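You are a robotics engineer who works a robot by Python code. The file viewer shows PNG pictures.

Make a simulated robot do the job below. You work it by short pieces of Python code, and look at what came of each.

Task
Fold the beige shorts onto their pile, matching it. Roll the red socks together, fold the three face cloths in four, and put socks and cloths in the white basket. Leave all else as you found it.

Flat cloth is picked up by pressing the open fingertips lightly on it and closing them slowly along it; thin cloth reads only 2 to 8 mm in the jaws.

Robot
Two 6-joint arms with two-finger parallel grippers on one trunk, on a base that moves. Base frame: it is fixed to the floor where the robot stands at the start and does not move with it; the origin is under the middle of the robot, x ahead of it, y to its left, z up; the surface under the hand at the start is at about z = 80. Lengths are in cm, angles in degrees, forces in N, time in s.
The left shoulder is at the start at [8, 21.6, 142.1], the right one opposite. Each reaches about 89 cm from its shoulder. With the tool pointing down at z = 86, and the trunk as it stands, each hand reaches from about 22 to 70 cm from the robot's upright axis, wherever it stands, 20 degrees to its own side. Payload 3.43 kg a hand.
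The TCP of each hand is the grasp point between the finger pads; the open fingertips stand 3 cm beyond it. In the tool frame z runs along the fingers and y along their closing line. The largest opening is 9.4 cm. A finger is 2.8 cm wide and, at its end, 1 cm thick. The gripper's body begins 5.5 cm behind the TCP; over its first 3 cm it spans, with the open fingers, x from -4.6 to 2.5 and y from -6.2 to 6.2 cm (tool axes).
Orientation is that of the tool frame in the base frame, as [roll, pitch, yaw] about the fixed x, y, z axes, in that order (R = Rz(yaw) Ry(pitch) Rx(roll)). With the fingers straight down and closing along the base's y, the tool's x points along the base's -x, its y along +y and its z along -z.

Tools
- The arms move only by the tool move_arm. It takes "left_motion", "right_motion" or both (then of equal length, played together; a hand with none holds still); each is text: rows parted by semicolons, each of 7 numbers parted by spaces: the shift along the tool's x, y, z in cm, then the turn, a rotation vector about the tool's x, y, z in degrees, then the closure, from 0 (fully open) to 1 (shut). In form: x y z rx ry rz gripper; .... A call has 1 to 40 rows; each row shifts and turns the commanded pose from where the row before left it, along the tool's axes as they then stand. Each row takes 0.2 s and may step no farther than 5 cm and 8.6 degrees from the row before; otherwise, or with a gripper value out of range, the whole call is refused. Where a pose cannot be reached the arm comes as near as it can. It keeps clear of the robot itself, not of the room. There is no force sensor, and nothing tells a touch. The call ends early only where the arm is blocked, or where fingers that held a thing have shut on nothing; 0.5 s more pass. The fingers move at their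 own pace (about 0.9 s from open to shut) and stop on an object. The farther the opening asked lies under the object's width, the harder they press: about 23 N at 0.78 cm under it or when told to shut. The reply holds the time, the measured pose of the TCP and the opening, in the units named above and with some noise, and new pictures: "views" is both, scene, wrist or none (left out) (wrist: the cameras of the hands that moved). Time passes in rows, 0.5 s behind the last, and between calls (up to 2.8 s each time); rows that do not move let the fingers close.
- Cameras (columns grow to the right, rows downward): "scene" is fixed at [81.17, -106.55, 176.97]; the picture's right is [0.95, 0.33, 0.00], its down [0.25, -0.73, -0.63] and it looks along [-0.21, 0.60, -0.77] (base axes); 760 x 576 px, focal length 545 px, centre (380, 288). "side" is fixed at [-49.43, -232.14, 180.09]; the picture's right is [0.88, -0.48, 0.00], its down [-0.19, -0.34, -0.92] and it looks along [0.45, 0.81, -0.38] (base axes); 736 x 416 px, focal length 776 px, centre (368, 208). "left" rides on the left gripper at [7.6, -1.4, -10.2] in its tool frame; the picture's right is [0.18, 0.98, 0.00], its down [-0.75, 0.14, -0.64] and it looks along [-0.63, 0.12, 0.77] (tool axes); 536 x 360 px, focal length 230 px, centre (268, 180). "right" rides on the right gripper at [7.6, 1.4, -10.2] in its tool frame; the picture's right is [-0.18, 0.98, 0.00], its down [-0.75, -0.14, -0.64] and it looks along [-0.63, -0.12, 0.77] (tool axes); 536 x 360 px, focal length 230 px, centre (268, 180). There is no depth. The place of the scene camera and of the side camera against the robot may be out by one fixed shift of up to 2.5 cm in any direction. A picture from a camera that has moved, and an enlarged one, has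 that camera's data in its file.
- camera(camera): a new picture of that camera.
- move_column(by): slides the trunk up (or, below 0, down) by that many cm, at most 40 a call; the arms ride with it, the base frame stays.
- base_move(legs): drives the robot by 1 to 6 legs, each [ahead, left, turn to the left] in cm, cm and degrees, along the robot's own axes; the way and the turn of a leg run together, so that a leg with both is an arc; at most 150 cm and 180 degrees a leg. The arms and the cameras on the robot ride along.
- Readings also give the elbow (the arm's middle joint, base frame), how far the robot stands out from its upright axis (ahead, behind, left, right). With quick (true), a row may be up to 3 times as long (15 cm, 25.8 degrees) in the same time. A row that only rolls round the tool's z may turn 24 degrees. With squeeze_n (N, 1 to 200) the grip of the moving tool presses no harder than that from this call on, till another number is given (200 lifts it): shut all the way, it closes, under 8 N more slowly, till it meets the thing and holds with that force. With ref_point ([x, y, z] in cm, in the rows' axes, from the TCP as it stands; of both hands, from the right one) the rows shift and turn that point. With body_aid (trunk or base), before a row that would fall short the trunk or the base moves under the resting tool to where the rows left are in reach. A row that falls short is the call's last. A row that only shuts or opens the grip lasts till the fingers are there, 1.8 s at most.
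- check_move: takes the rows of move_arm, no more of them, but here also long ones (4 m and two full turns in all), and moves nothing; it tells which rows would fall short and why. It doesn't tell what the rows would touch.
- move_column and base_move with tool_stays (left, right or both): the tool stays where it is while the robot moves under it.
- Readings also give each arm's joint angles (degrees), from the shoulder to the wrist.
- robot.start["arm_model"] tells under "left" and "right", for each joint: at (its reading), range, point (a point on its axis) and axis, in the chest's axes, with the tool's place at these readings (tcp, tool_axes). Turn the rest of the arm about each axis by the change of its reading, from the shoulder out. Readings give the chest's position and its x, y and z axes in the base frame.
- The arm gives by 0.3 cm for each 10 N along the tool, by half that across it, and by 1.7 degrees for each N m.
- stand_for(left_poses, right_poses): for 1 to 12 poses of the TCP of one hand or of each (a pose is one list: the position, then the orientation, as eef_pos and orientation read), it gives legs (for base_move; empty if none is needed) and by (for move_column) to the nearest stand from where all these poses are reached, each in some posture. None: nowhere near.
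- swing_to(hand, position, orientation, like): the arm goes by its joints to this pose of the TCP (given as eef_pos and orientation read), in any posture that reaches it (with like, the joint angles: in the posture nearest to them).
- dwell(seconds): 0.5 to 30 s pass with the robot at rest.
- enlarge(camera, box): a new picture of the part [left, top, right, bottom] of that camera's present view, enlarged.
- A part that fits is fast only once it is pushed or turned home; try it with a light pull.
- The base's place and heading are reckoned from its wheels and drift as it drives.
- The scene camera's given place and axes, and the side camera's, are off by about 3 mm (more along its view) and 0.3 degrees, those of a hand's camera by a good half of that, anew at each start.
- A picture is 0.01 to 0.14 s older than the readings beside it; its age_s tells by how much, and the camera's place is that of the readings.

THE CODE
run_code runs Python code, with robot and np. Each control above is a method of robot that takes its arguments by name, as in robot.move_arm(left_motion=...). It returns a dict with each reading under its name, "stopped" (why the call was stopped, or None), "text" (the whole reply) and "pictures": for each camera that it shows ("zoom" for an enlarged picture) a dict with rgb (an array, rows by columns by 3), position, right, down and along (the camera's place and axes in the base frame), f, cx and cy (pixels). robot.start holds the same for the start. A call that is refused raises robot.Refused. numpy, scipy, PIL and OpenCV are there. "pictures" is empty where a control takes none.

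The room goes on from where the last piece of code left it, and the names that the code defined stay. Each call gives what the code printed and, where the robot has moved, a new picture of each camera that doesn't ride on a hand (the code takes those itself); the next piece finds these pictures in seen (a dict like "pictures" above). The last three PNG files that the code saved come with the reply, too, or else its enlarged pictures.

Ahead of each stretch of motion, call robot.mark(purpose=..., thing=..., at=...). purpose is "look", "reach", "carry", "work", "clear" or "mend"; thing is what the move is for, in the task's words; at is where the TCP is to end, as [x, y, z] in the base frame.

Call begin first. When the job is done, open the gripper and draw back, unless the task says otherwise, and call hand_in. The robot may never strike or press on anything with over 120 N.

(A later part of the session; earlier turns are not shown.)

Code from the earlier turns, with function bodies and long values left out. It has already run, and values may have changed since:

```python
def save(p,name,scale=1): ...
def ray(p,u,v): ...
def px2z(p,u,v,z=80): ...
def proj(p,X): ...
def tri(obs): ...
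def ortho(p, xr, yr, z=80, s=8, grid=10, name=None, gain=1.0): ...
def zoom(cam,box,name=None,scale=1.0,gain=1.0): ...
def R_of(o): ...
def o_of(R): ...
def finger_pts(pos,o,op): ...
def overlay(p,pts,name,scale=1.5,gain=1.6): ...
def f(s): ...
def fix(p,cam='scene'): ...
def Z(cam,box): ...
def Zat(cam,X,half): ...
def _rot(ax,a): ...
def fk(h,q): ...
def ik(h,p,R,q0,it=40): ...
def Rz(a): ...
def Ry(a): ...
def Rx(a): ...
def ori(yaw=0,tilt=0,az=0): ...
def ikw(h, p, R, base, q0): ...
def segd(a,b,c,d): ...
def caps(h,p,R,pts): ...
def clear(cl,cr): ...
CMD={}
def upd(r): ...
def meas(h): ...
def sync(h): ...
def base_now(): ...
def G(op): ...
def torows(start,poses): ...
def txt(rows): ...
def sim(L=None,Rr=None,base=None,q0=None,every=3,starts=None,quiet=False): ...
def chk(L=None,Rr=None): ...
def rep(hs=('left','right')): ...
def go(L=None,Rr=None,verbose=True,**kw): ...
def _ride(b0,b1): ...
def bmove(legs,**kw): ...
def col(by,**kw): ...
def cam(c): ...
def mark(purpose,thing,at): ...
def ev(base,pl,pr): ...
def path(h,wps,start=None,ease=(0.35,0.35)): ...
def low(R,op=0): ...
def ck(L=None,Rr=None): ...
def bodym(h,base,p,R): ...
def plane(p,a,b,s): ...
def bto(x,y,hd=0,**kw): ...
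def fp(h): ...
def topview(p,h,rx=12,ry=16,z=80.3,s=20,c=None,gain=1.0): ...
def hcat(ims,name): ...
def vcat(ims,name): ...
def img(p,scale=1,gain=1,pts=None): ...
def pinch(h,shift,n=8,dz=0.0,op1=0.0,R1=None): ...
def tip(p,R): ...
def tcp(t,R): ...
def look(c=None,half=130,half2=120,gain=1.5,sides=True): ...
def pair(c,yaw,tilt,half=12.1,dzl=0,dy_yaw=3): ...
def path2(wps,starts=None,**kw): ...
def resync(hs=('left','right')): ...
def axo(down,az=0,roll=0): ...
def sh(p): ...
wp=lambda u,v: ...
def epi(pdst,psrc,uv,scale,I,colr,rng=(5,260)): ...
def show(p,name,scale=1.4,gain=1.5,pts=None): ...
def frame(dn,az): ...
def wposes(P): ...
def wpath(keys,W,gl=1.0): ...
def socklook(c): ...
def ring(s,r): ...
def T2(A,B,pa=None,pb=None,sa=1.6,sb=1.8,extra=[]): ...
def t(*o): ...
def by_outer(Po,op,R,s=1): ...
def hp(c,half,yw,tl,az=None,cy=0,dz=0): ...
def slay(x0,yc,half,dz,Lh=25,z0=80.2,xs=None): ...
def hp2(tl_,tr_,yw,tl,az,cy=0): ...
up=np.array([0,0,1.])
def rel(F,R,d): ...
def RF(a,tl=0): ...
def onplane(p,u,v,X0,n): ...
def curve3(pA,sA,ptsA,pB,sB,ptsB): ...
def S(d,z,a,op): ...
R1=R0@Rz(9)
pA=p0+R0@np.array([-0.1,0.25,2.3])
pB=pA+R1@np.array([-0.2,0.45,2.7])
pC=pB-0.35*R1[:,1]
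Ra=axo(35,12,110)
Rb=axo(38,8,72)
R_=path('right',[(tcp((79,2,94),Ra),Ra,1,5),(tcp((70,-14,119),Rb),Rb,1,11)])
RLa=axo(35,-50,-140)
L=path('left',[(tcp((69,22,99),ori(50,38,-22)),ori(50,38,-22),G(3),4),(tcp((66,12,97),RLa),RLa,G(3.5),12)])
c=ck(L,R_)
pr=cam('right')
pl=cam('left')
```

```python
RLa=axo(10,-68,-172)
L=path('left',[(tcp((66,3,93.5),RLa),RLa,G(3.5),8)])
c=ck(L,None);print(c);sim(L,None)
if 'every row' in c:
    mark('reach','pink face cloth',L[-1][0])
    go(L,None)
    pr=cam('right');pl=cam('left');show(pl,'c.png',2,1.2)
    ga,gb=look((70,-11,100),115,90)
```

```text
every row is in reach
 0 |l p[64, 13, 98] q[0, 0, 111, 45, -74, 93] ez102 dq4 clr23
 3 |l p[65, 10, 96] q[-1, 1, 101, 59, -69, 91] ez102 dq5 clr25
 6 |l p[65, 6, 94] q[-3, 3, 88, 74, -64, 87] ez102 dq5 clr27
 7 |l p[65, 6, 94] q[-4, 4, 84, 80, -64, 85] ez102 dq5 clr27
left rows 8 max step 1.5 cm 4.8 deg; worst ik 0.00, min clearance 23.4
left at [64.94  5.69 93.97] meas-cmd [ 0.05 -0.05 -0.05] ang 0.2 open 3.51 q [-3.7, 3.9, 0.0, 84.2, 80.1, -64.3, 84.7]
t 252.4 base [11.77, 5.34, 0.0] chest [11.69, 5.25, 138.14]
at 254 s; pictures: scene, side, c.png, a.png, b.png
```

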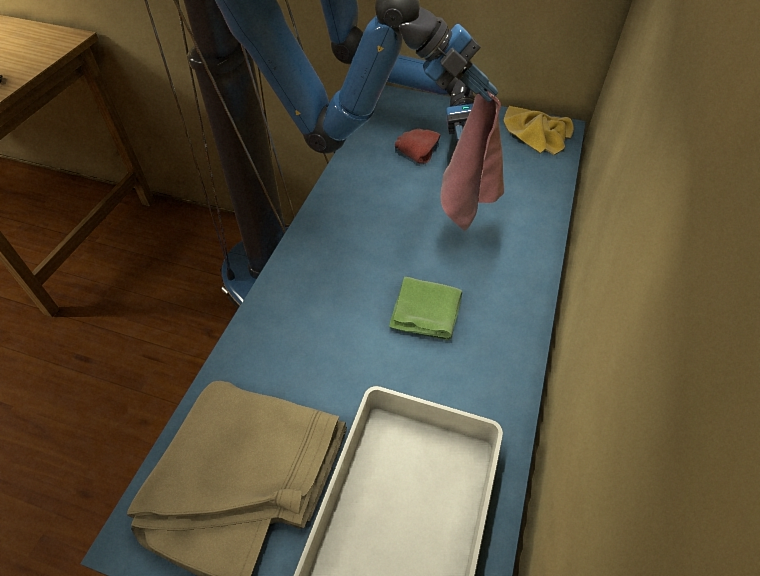

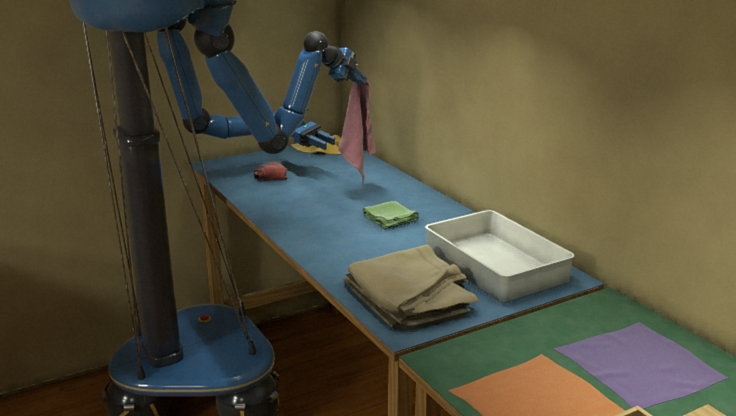

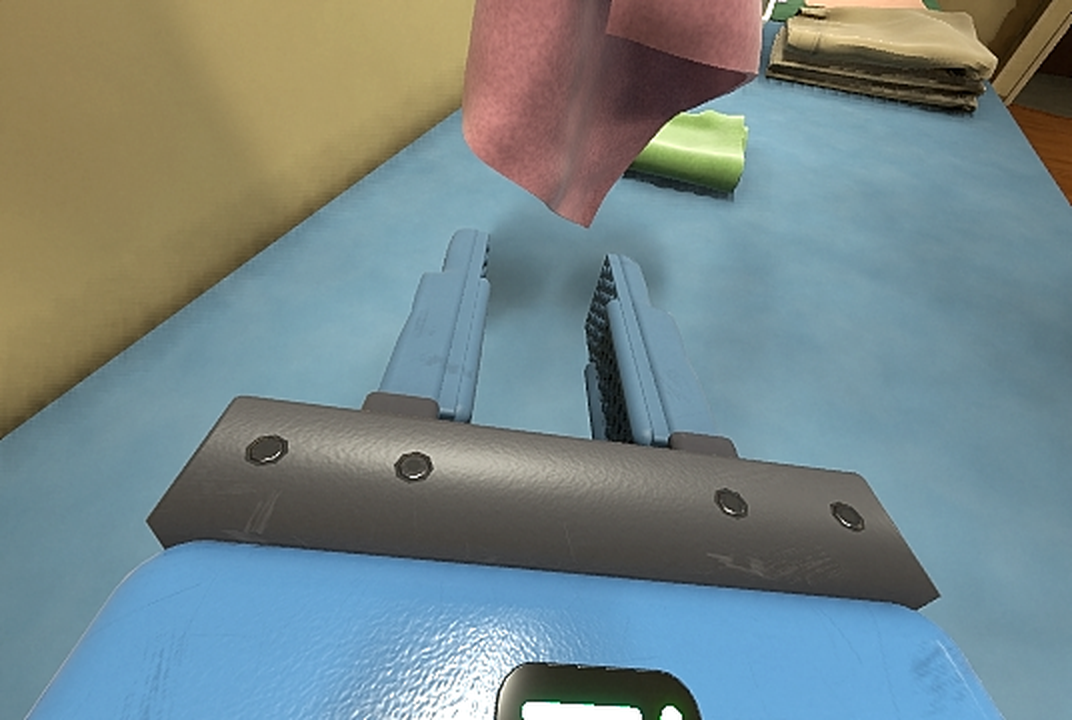

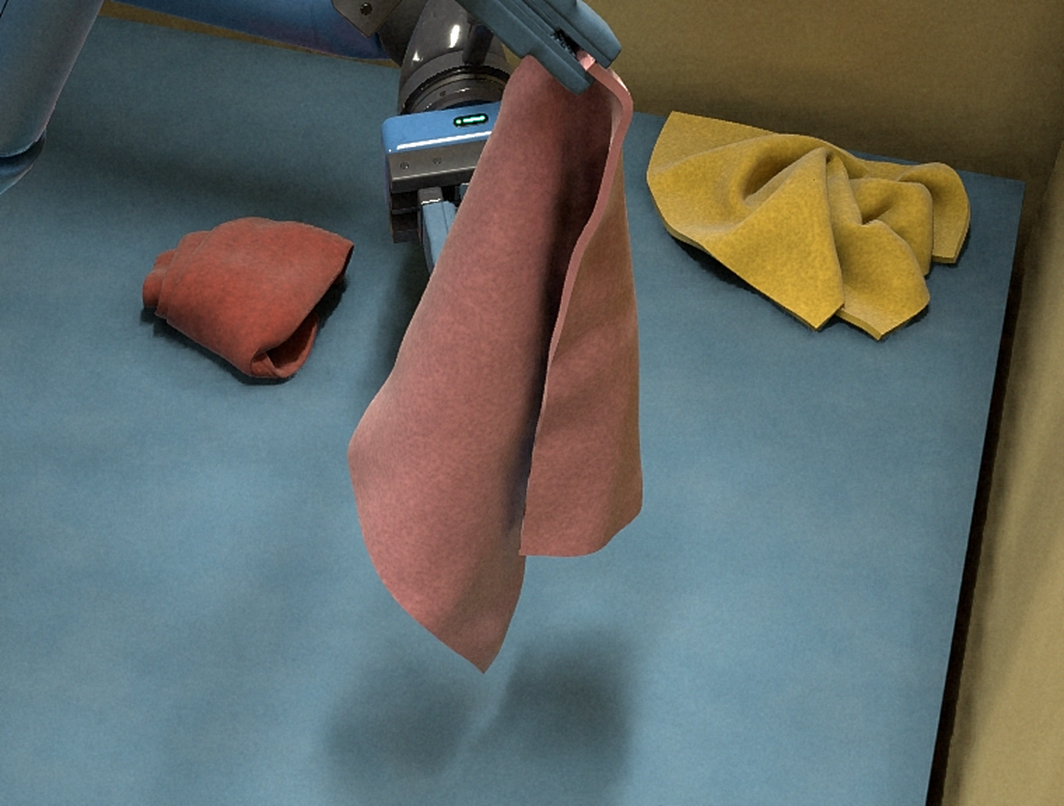

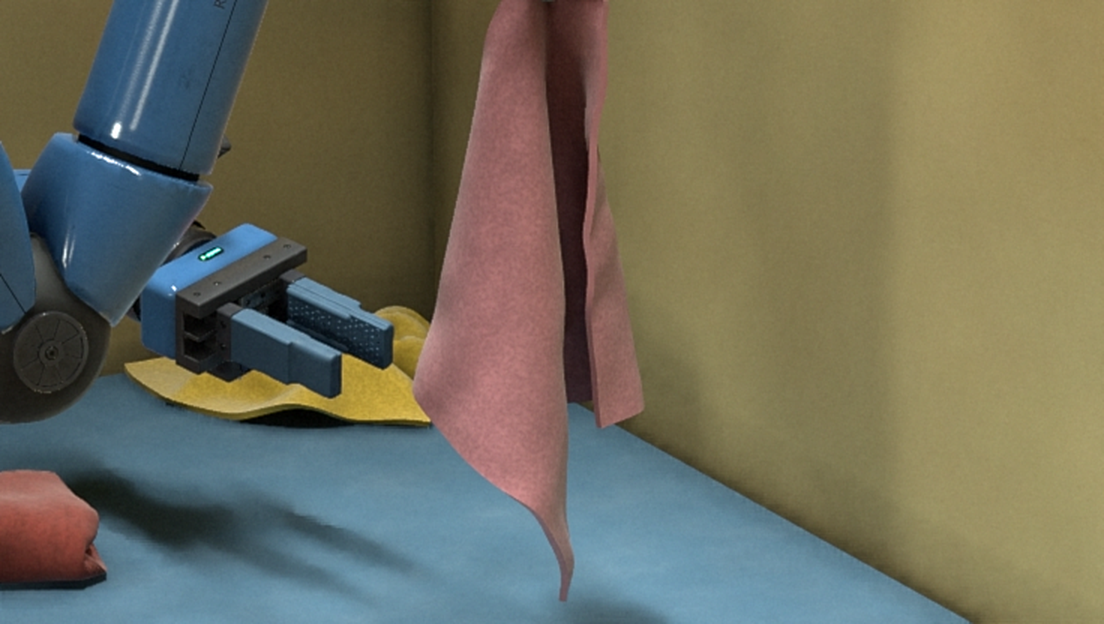

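```python
ims=[]
for i in range(3):
    pl=cam('left');ims.append(img(pl,1.0,1.3).crop((180,0,420,150)).resize((480,300)))
hcat(ims,'c.png')
zl=Z('left',[220,0,400,120]);show(zl,'a.png',1.8,1.3)
pr=cam('right');show(pr,'b.png',2,1.3)
```

```text
at 257 s; pictures: c.png, a.png, b.png
```

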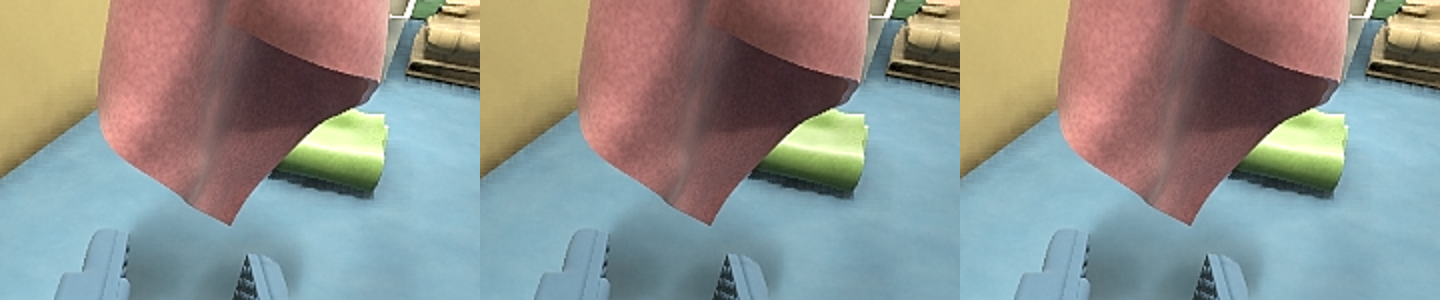

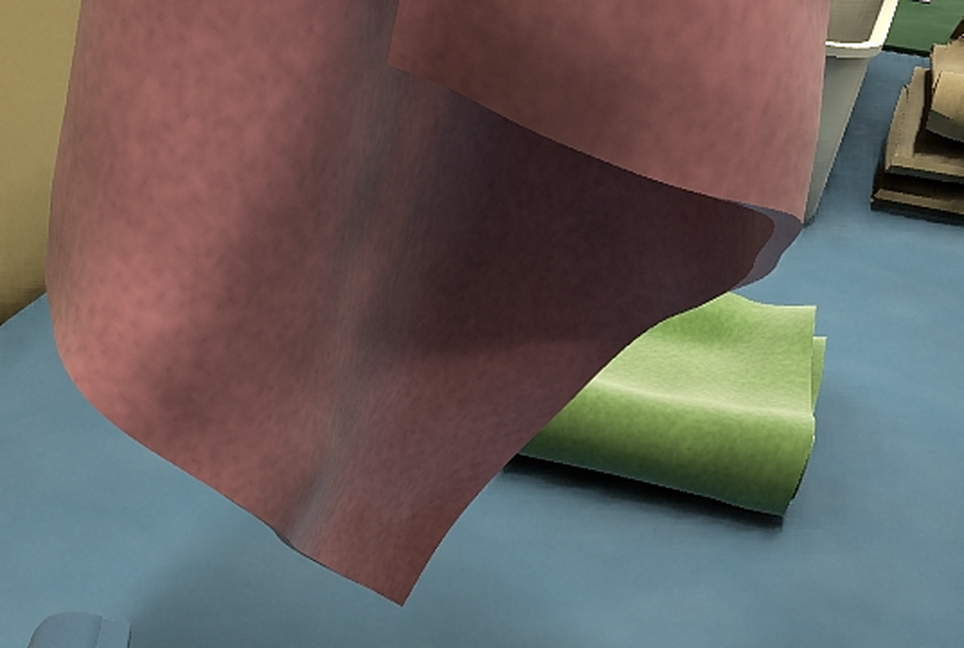

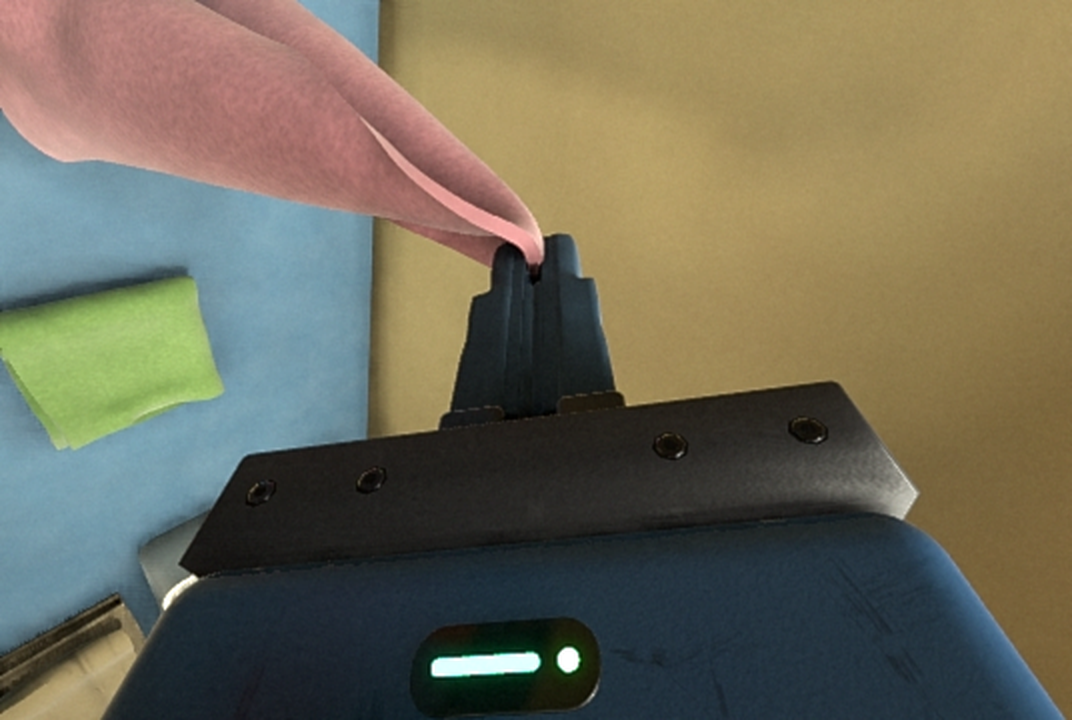

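```python
r=robot.dwell(seconds=4)
pl=cam('left');pr=cam('right');hcat([img(pl,1.5,1.3),img(pr,1.5,1.3)],'c.png')
ga,gb=look((70,-11,100),115,90)
zl=Z('left',[220,0,400,120])
```

```text
at 261 s; pictures: scene, side, c.png, a.png, b.png
```

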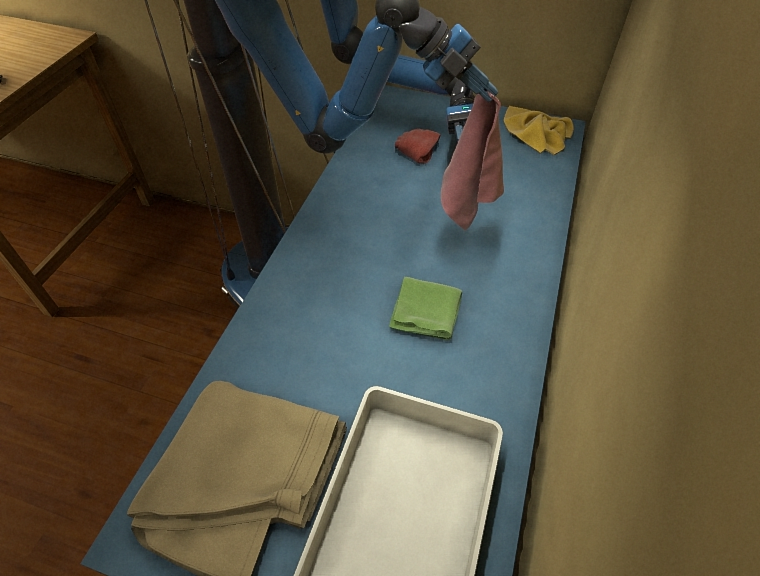

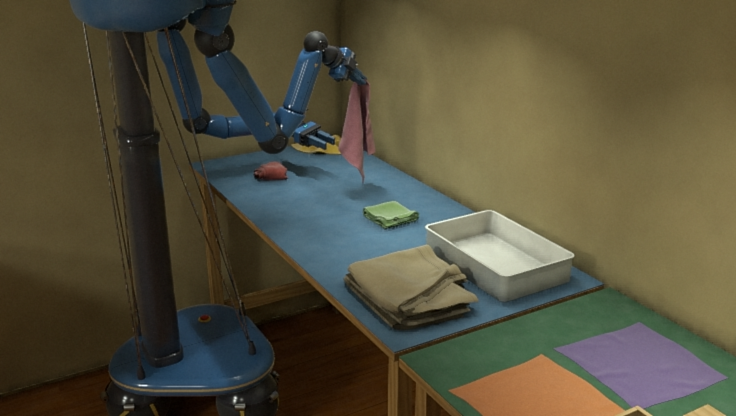

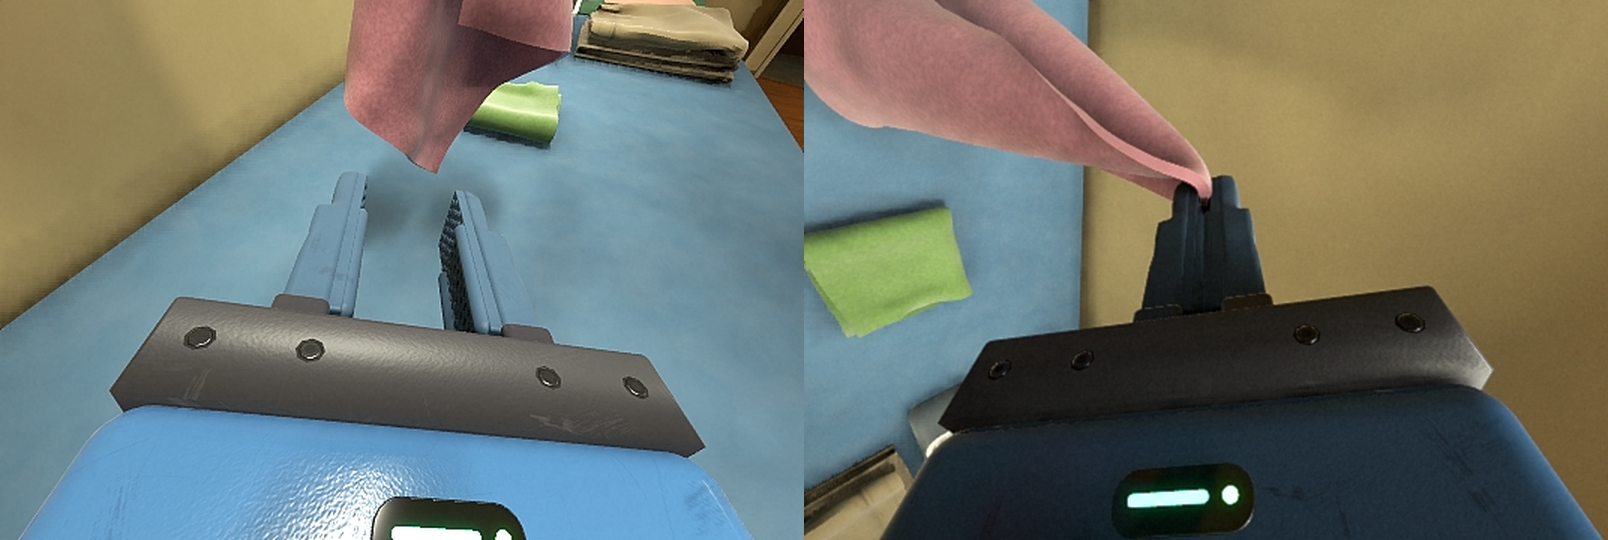

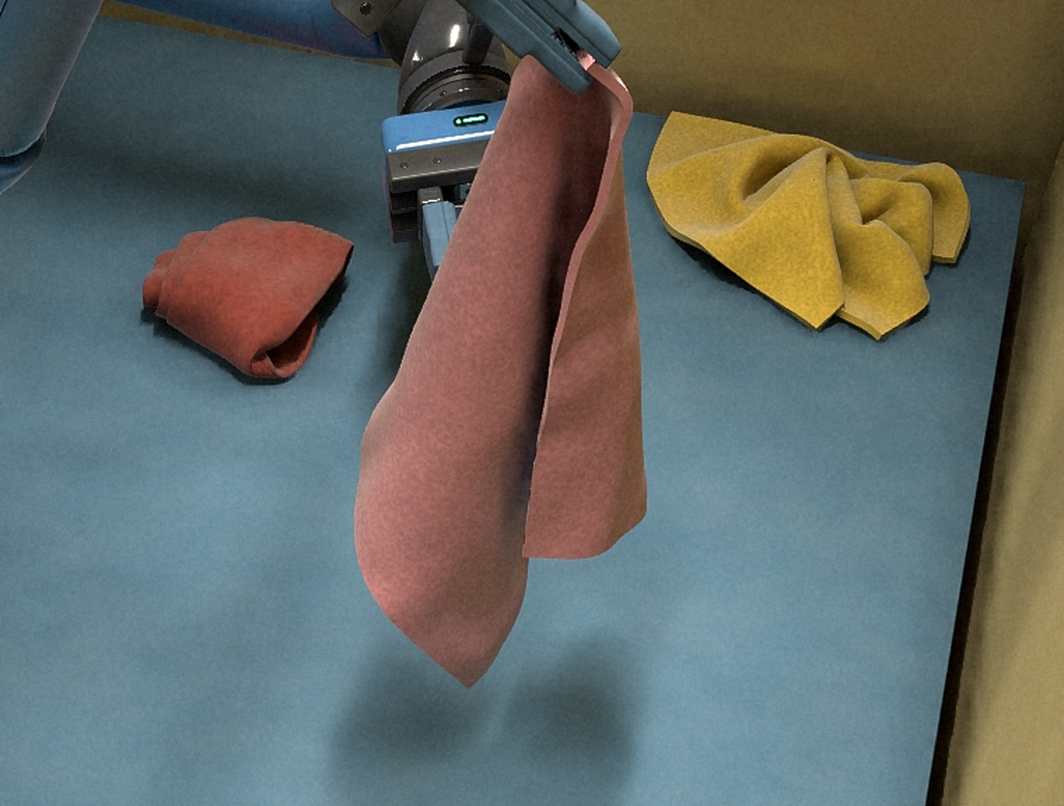

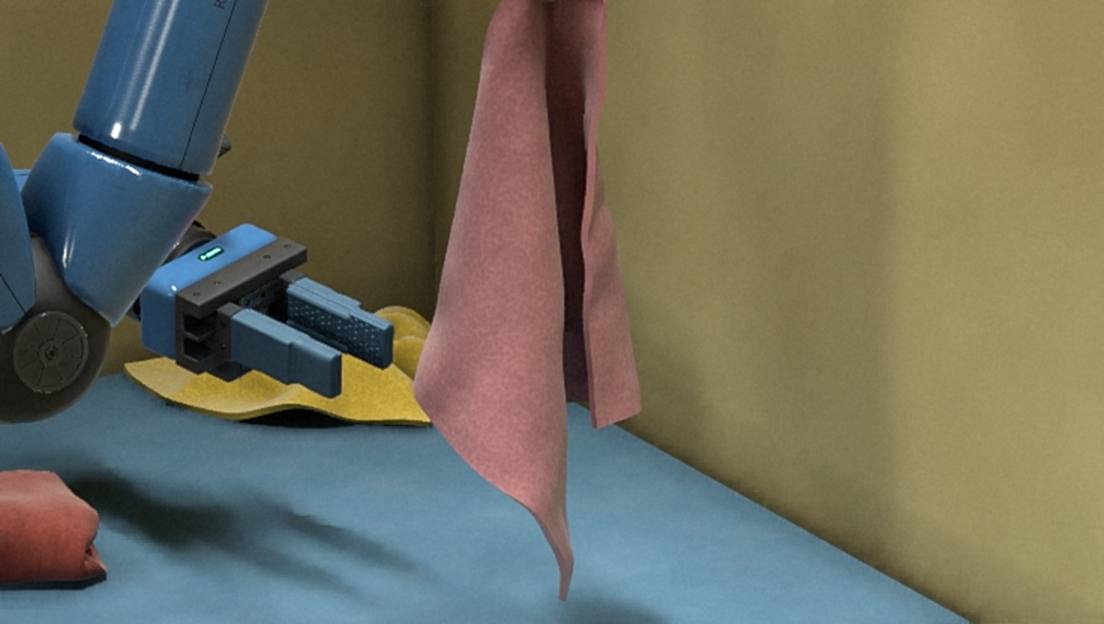

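```python
A=sh(ga);B=sh(gb)
print('bottom',t((A,1.4,468,688),(B,1.5,563,601),(pl,1.5,435,173)))
print('c2',t((A,1.4,524,556),(B,1.5,596,428)))
print('fold',t((B,1.5,413,390),(pl,1.5,568,53)))
g=tip(*CMD['right'][:2]);print('grip',g)
o,d=ray(pl,459/1.5,25/1.5)
for s in np.arange(20,32,1.5):
    X=o+d*s;print(np.round(X,1),round(np.linalg.norm(X-g),1),np.round(proj(pr,X)*1.5+[804,0]),np.round(proj(A,X)*1.4),np.round(proj(B,X)*1.5))
```

```text
bottom (array([ 69.09, -14.34,  83.84]), array([0.16, 0.2 , 0.1 ]))
c2 (array([ 70.75, -15.04,  93.95]), array([0.18, 0.18]))
fold (array([ 61.3 , -10.94,  96.6 ]), array([0.03, 0.03]))
grip [ 70. -14. 119.]
[66.5 -4.8 98.6] 22.7 [ 861. -129.] [497. 331.] [446. 314.]
[66.9 -6.2 98.2] 22.4 [877. -84.] [497. 355.] [463. 325.]
[67.2 -7.6 97.9] 22.2 [891. -45.] [497. 380.] [480. 337.]
[67.6 -9.  97.5] 22.2 [904. -11.] [496. 404.] [497. 349.]
[ 67.9 -10.5  97.1] 22.2 [915.  19.] [496. 429.] [515. 361.]
[ 68.3 -11.9  96.8] 22.4 [924.  46.] [495. 455.] [532. 373.]
[ 68.6 -13.3  96.4] 22.6 [933.  70.] [495. 480.] [550. 385.]
[ 69.  -14.7  96.1] 23.0 [941.  92.] [494. 506.] [568. 398.]
at 261 s; pictures: none, as the robot has not moved
```

```python
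Rc=Rz(47)@Rb
R_=path('right',[(tcp((64,-15,115),Rc),Rc,1,14)],ease=(0.1,0.1))
RLa=axo(5,-90,-180)
L=path('left',[(tcp((58.3,-3,94),RLa),RLa,G(3.8),14)])
c=ck(L,R_);print(c);sim(L,R_,every=6)
if 'every row' in c:
    mark('reach','pink face cloth',L[-1][0])
    go(L,R_)
    robot.dwell(seconds=2)
    pl=cam('left');pr=cam('right');hcat([img(pl,1.5,1.3),img(pr,1.5,1.3)],'c.png')
    ga,gb=look((62,-12,97),115,90)
```

```text
every row is in reach
 0 |l p[65, 6, 94] q[-4, 4, 84, 80, -66, 85] ez102 dq2 |r p[68, -14, 121] q[2, 21, 136, 11, -106, 67] ez106 dq4 clr27
 6 |l p[62, 3, 94] q[-6, 5, 82, 83, -73, 85] ez102 dq1 |r p[65, -16, 119] q[14, 18, 135, 36, -107, 52] ez105 dq4 clr24
12 |l p[59, 0, 94] q[-9, 6, 79, 85, -79, 86] ez103 dq1 |r p[63, -17, 117] q[22, 19, 128, 55, -113, 37] ez105 dq3 clr21
13 |l p[58, 0, 94] q[-9, 7, 78, 86, -80, 86] ez103 dq1 |r p[63, -17, 117] q[22, 19, 126, 58, -114, 35] ez105 dq2 clr21
left rows 14 max step 0.8 cm 1.6 deg; right rows 14 max step 0.7 cm 3.4 deg; worst ik 0.01, min clearance 21.2
left at [ 5.832e+01 -5.000e-02  9.421e+01] meas-cmd [ 0.02 -0.04 -0.05] ang 0.1 open 3.81 q [-9.5, 6.7, 0.0, 78.1, 85.8, -80.1, 85.5]
right at [ 62.7  -16.95 116.79] meas-cmd [ 0.06 -0.01 -0.06] ang 0.2 open 0.31 q [22.4, 19.6, 0.0, 126.3, 57.7, -114.4, 35.1]
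t 264.7 base [11.77, 5.34, 0.0] chest [11.67, 5.22, 138.14]
at 267 s; pictures: scene, side, c.png, a.png, b.png
```

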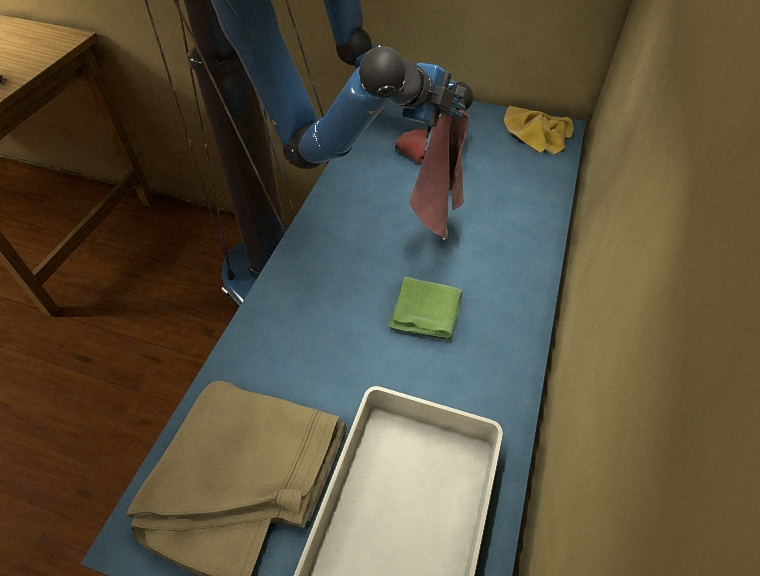

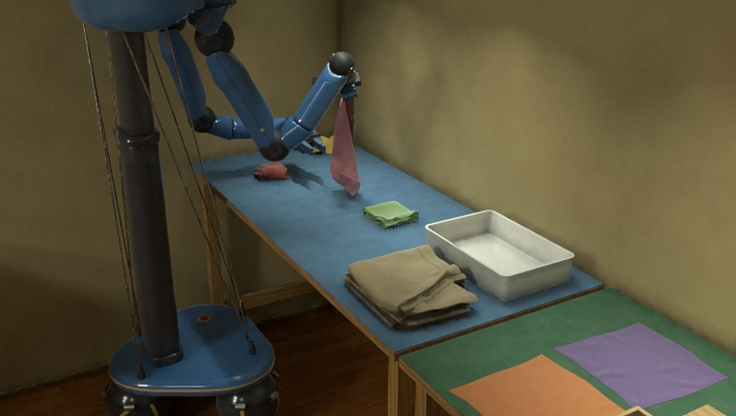

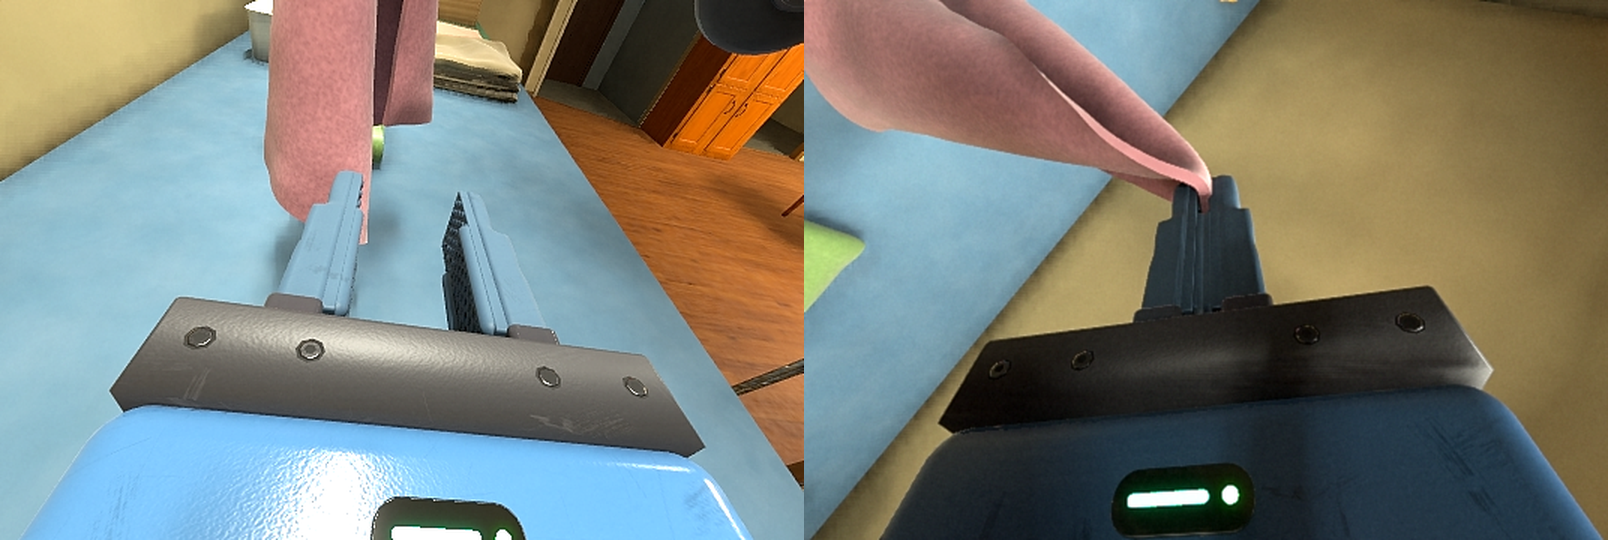

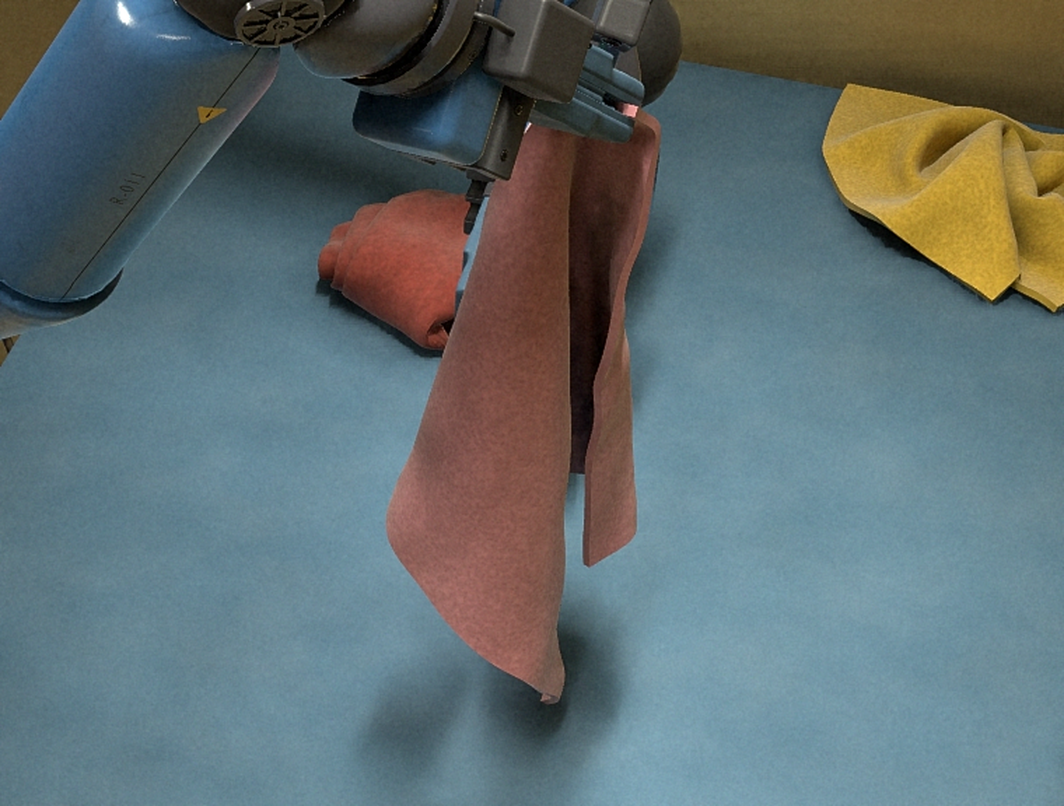

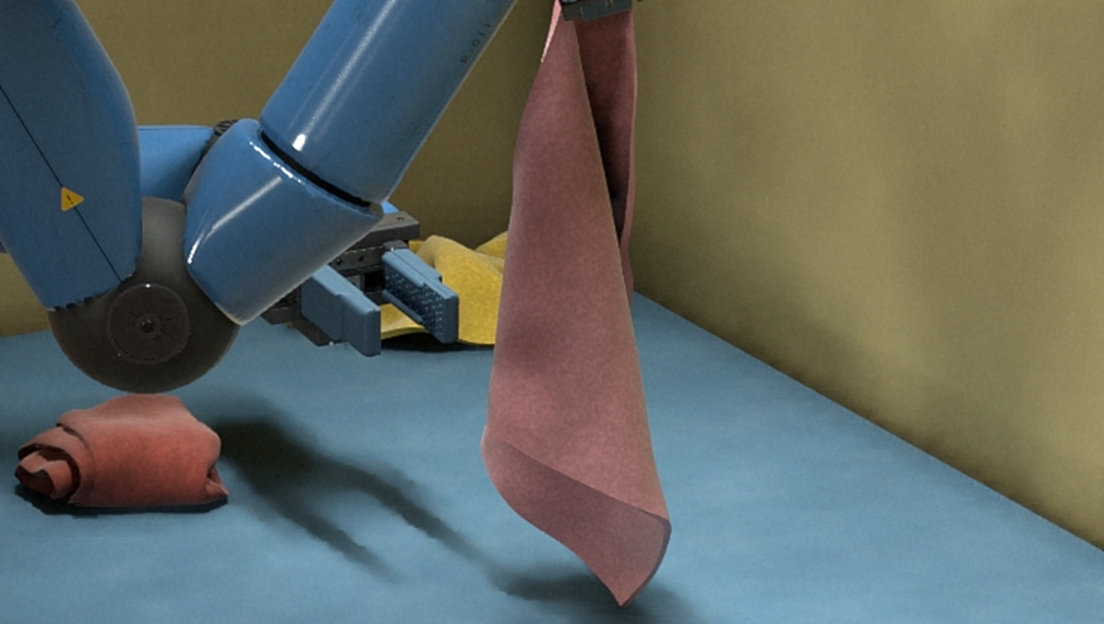

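```python
zl=Z('left',[190,0,330,140]);show(zl,'a.png',1.8,1.3)
g2=tip(*CMD['right'][:2])
o_,d_=g2+Rz(47)@(o-g),Rz(47)@d
o2,d2=ray(pl,385/1.5,125/1.5)
for s in np.arange(22,34,1.5):
    X=o2+d2*s;print(np.round(X,1),round(np.linalg.norm(X-g2),1),'dist to old ray',round(np.linalg.norm(np.cross(X-o_,d_)),2),np.round(proj(pr,X)*1.5+[804,0]))
A=sh(ga);B=sh(gb)
print('fold',t((A,1.4,387,525),(B,1.5,484,440)), t((A,1.4,387,525),(pl,1.5,431,120)))
print('lobeB', t((A,1.4,637,530),(pl,1.5,266,160)),t((A,1.4,578,473),(pl,1.5,300,218)))
```

```text
[ 59.5 -10.8  94.4] 21.5 dist to old ray 2.74 [953. -26.]
[ 59.4 -12.2  93.8] 21.8 dist to old ray 1.46 [931. -12.]
[ 59.4 -13.5  93.3] 22.3 dist to old ray 0.21 [909.   2.]
[ 59.4 -14.9  92.7] 22.8 dist to old ray 1.12 [888.  16.]
[ 59.4 -16.3  92.1] 23.4 dist to old ray 2.4 [866.  31.]
[ 59.4 -17.7  91.6] 24.0 dist to old ray 3.68 [844.  45.]
[ 59.4 -19.1  91. ] 24.8 dist to old ray 4.96 [823.  59.]
[ 59.4 -20.5  90.4] 25.6 dist to old ray 6.24 [801.  73.]
fold (array([ 55.57, -16.83,  91.68]), array([0.52, 0.52])) (array([ 55.99, -18.21,  92.39]), array([0.14, 0.14]))
lobeB (array([ 67.24, -12.03,  90.02]), array([0.22, 0.22])) (array([63.58, -7.57, 89.11]), array([0.2, 0.2]))
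at 267 s; pictures: a.png
```

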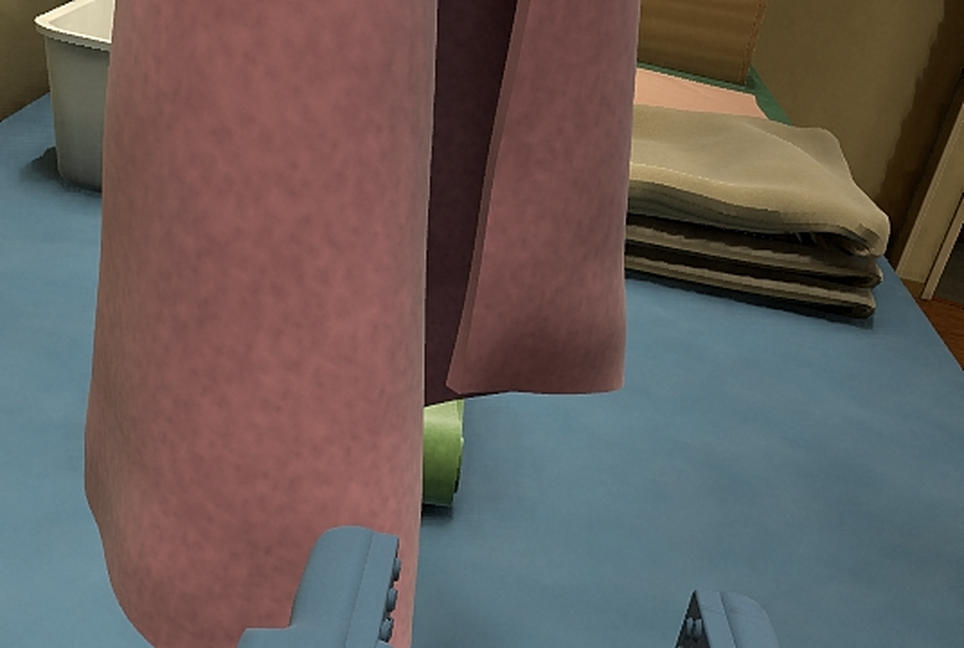

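```python
C=np.array([59.4,-13.6,93.2])
RLb=axo(2,-73,-180)
Po=C+np.array([0,0,1.15])-0.6*RLb[:,1]-1.2*RLb[:,2]
w=by_outer(Po,3.8,RLb)
L=path('left',[(w[0],w[1],w[2],6)])
c=ck(L,None);print(c,w[0]);sim(L,None,every=5)
if 'every row' in c:
    mark('reach','pink face cloth',L[-1][0])
    go(L,None)
    pl=cam('left');show(pl,'c.png',2,1.2)
    zl=Z('left',[170,30,350,190]);show(zl,'a.png',1.8,1.3)
    gb=Zat('side',(60,-13,94),62);show(gb,'b.png',1.5,1.6)
```

```text
every row is in reach [56.9295907  -9.96604997 94.49657789]
 0 |l p[58, -1, 94] q[-11, 5, 80, 87, -76, 86] ez102 dq4 clr21
 5 |l p[57, -10, 94] q[-29, 1, 83, 93, -44, 84] ez102 dq5 clr17
left rows 6 max step 2.2 cm 2.9 deg; worst ik 0.00, min clearance 17.5
left at [ 57.   -10.03  94.49] meas-cmd [ 0.07 -0.06 -0.01] ang 0.2 open 3.81 q [-28.8, 1.4, 0.0, 83.0, 93.0, -44.3, 83.8]
t 269.0 base [11.77, 5.34, 0.0] chest [11.63, 5.22, 138.14]
at 270 s; pictures: scene, side, c.png, a.png, b.png
```

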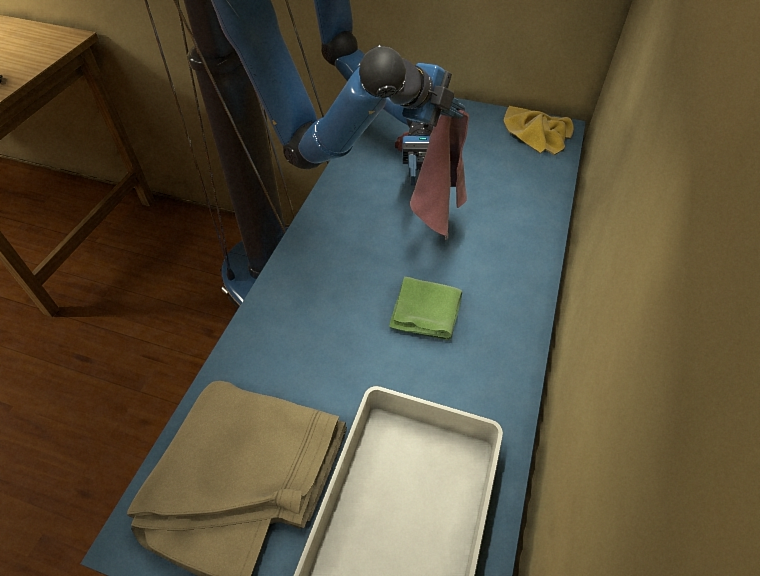

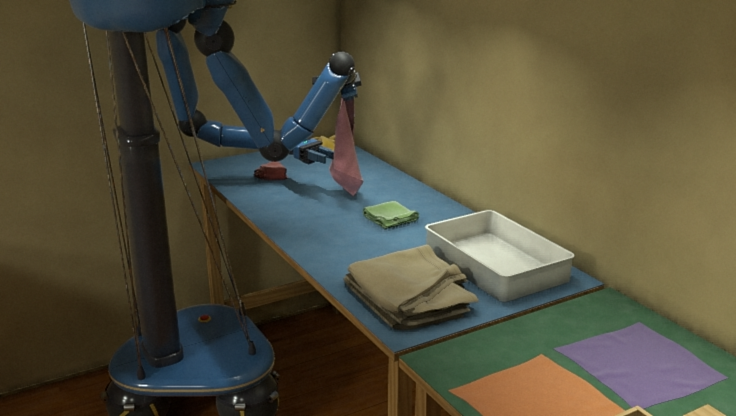

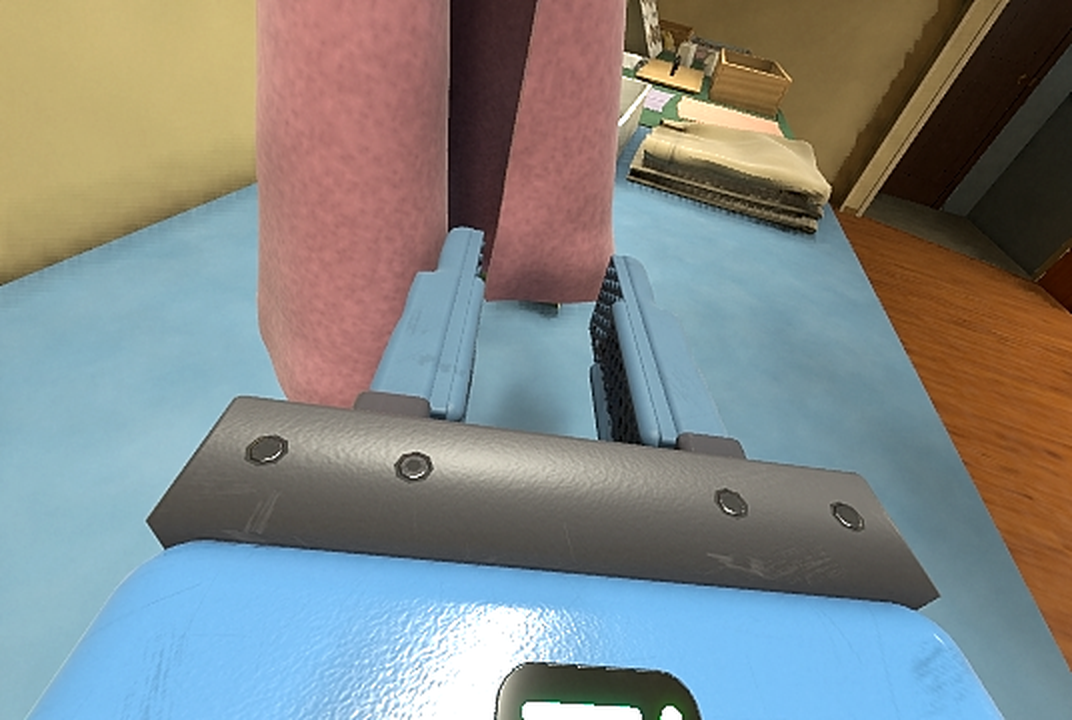

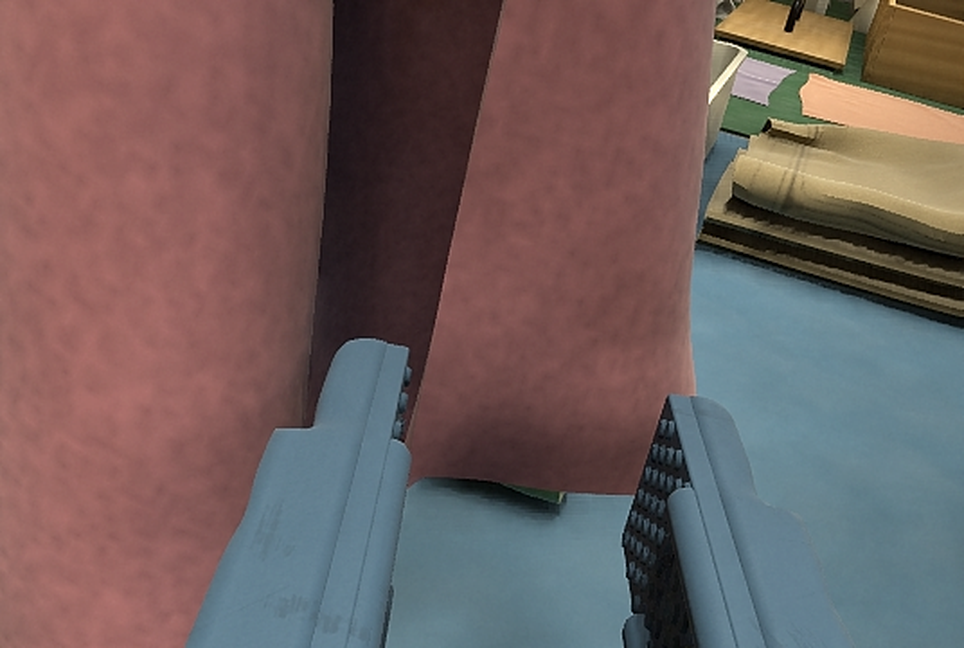

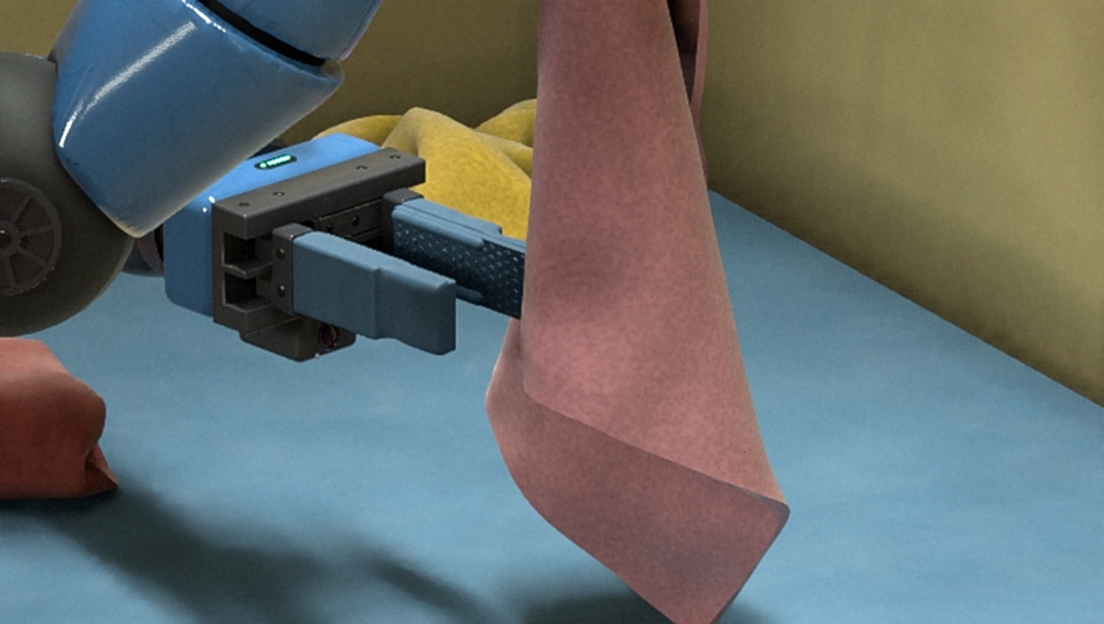

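```python
o3,d3=ray(pl,485/2,300/2)
M=sum(np.eye(3)-np.outer(d,d) for d in (d2,d3));bb=(np.eye(3)-np.outer(d2,d2))@o2+(np.eye(3)-np.outer(d3,d3))@o3
C2=np.linalg.solve(M,bb);p,R=meas('left')[:2]
print(C2,np.linalg.norm(np.cross(C2-o3,d3)),R.T@(C2-p))
for s in (16,17,18,19): print(np.round(o3+d3*s,2),np.round(R.T@(o3+d3*s-p),2))
for u,v in ((520,299),(560,303),(592,301),(497,220),(520,110)):
    o4,d4=ray(pl,u/2,v/2);print([np.round(R.T@(o4+d4*s-p),1) for s in (17,19,21)])
print(np.round((fp('left')-p)@R,2)); print(np.round(proj(pl,fp('left'))*2))
```

```text
[ 59.33087231 -12.16544453  93.69085871] 0.1638770596299132 [-0.7075221  -1.59813594  2.75265143]
[ 59.34 -12.49  93.31] [-1.08 -1.51  3.08]
[ 59.59 -13.27  92.73] [-1.63 -1.52  3.92]
[ 59.84 -14.05  92.16] [-2.17 -1.53  4.76]
[ 60.09 -14.83  91.59] [-2.71 -1.53  5.6 ]
[array([-1.4, -0.3,  4. ]), array([-2.5, -0.1,  5.7]), array([-3.5,  0. ,  7.4])]
[array([-1.3,  1.2,  3.9]), array([-2.3,  1.5,  5.6]), array([-3.3,  1.8,  7.3])]
[array([-0.9,  2.3,  3.9]), array([-1.9,  2.8,  5.5]), array([-2.9,  3.2,  7.2])]
[array([ 0.9, -1.5,  5.3]), array([ 0.1, -1.5,  7.1]), array([-0.7, -1.5,  8.9])]
[array([ 4.3, -1.3,  6.3]), array([ 3.9, -1.2,  8.3]), array([ 3.5, -1.2, 10.2])]
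[[-1.4  -1.9   3.  ]
 [-1.4  -2.91  3.  ]
 [ 1.4  -1.9   3.  ]
 [ 1.4  -2.91  3.  ]
 [-1.4   1.91  3.  ]
 [-1.4   2.91  3.  ]
 [ 1.4   1.9   3.  ]
 [ 1.4   2.91  3.  ]]
[[472. 307.]
 [443. 303.]
 [481. 232.]
 [448. 226.]
 [579. 324.]
 [607. 328.]
 [601. 253.]
 [631. 258.]]
at 270 s; pictures: none, as the robot has not moved
```

```python
y0,z0=RLb[:,1],RLb[:,2]
Pa=Po-0.5*y0-up*0.25
seq=[(Pa+0.2*z0,3.9,RLb),(Pa+1.2*z0,3.9,axo(2,-75,-180)),(Pa+2.2*z0,3.9,axo(2,-78,-180)),(Pa+2.8*z0+0.1*y0,3.7,axo(2,-82,-180)),(Pa+2.9*z0+0.4*y0,2.8,axo(2,-86,-180)),(Pa+2.9*z0+0.7*y0,1.8,axo(2,-88,-180)),(Pa+2.9*z0+1.0*y0,0.8,axo(2,-88,-180)),(Pa+2.9*z0+1.2*y0,0,axo(2,-88,-180)),(Pa+2.9*z0+1.2*y0,0,axo(2,-88,-180))]
L=[by_outer(*s) for s in seq]
c=ck(L,None);print(c)
if 'every row' in c:
    mark('reach','pink face cloth',L[-1][0])
    go(L,None)
    pl=cam('left');show(pl,'c.png',2,1.2)
    zl=Z('left',[170,30,350,190]);show(zl,'a.png',1.8,1.3)
    gb=Zat('side',(60,-13,94),62);show(gb,'b.png',1.5,1.6)
```

```text
every row is in reach
left at [ 59.75 -12.29  94.12] meas-cmd [ 0.05 -0.03 -0.03] ang 0.0 open 0.35 q [-25.3, 15.1, 0.0, 64.7, 93.0, -62.9, 79.6]
t 275.0 base [11.77, 5.34, 0.0] chest [11.66, 5.23, 138.14]
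at 276 s; pictures: scene, side, c.png, a.png, b.png
```

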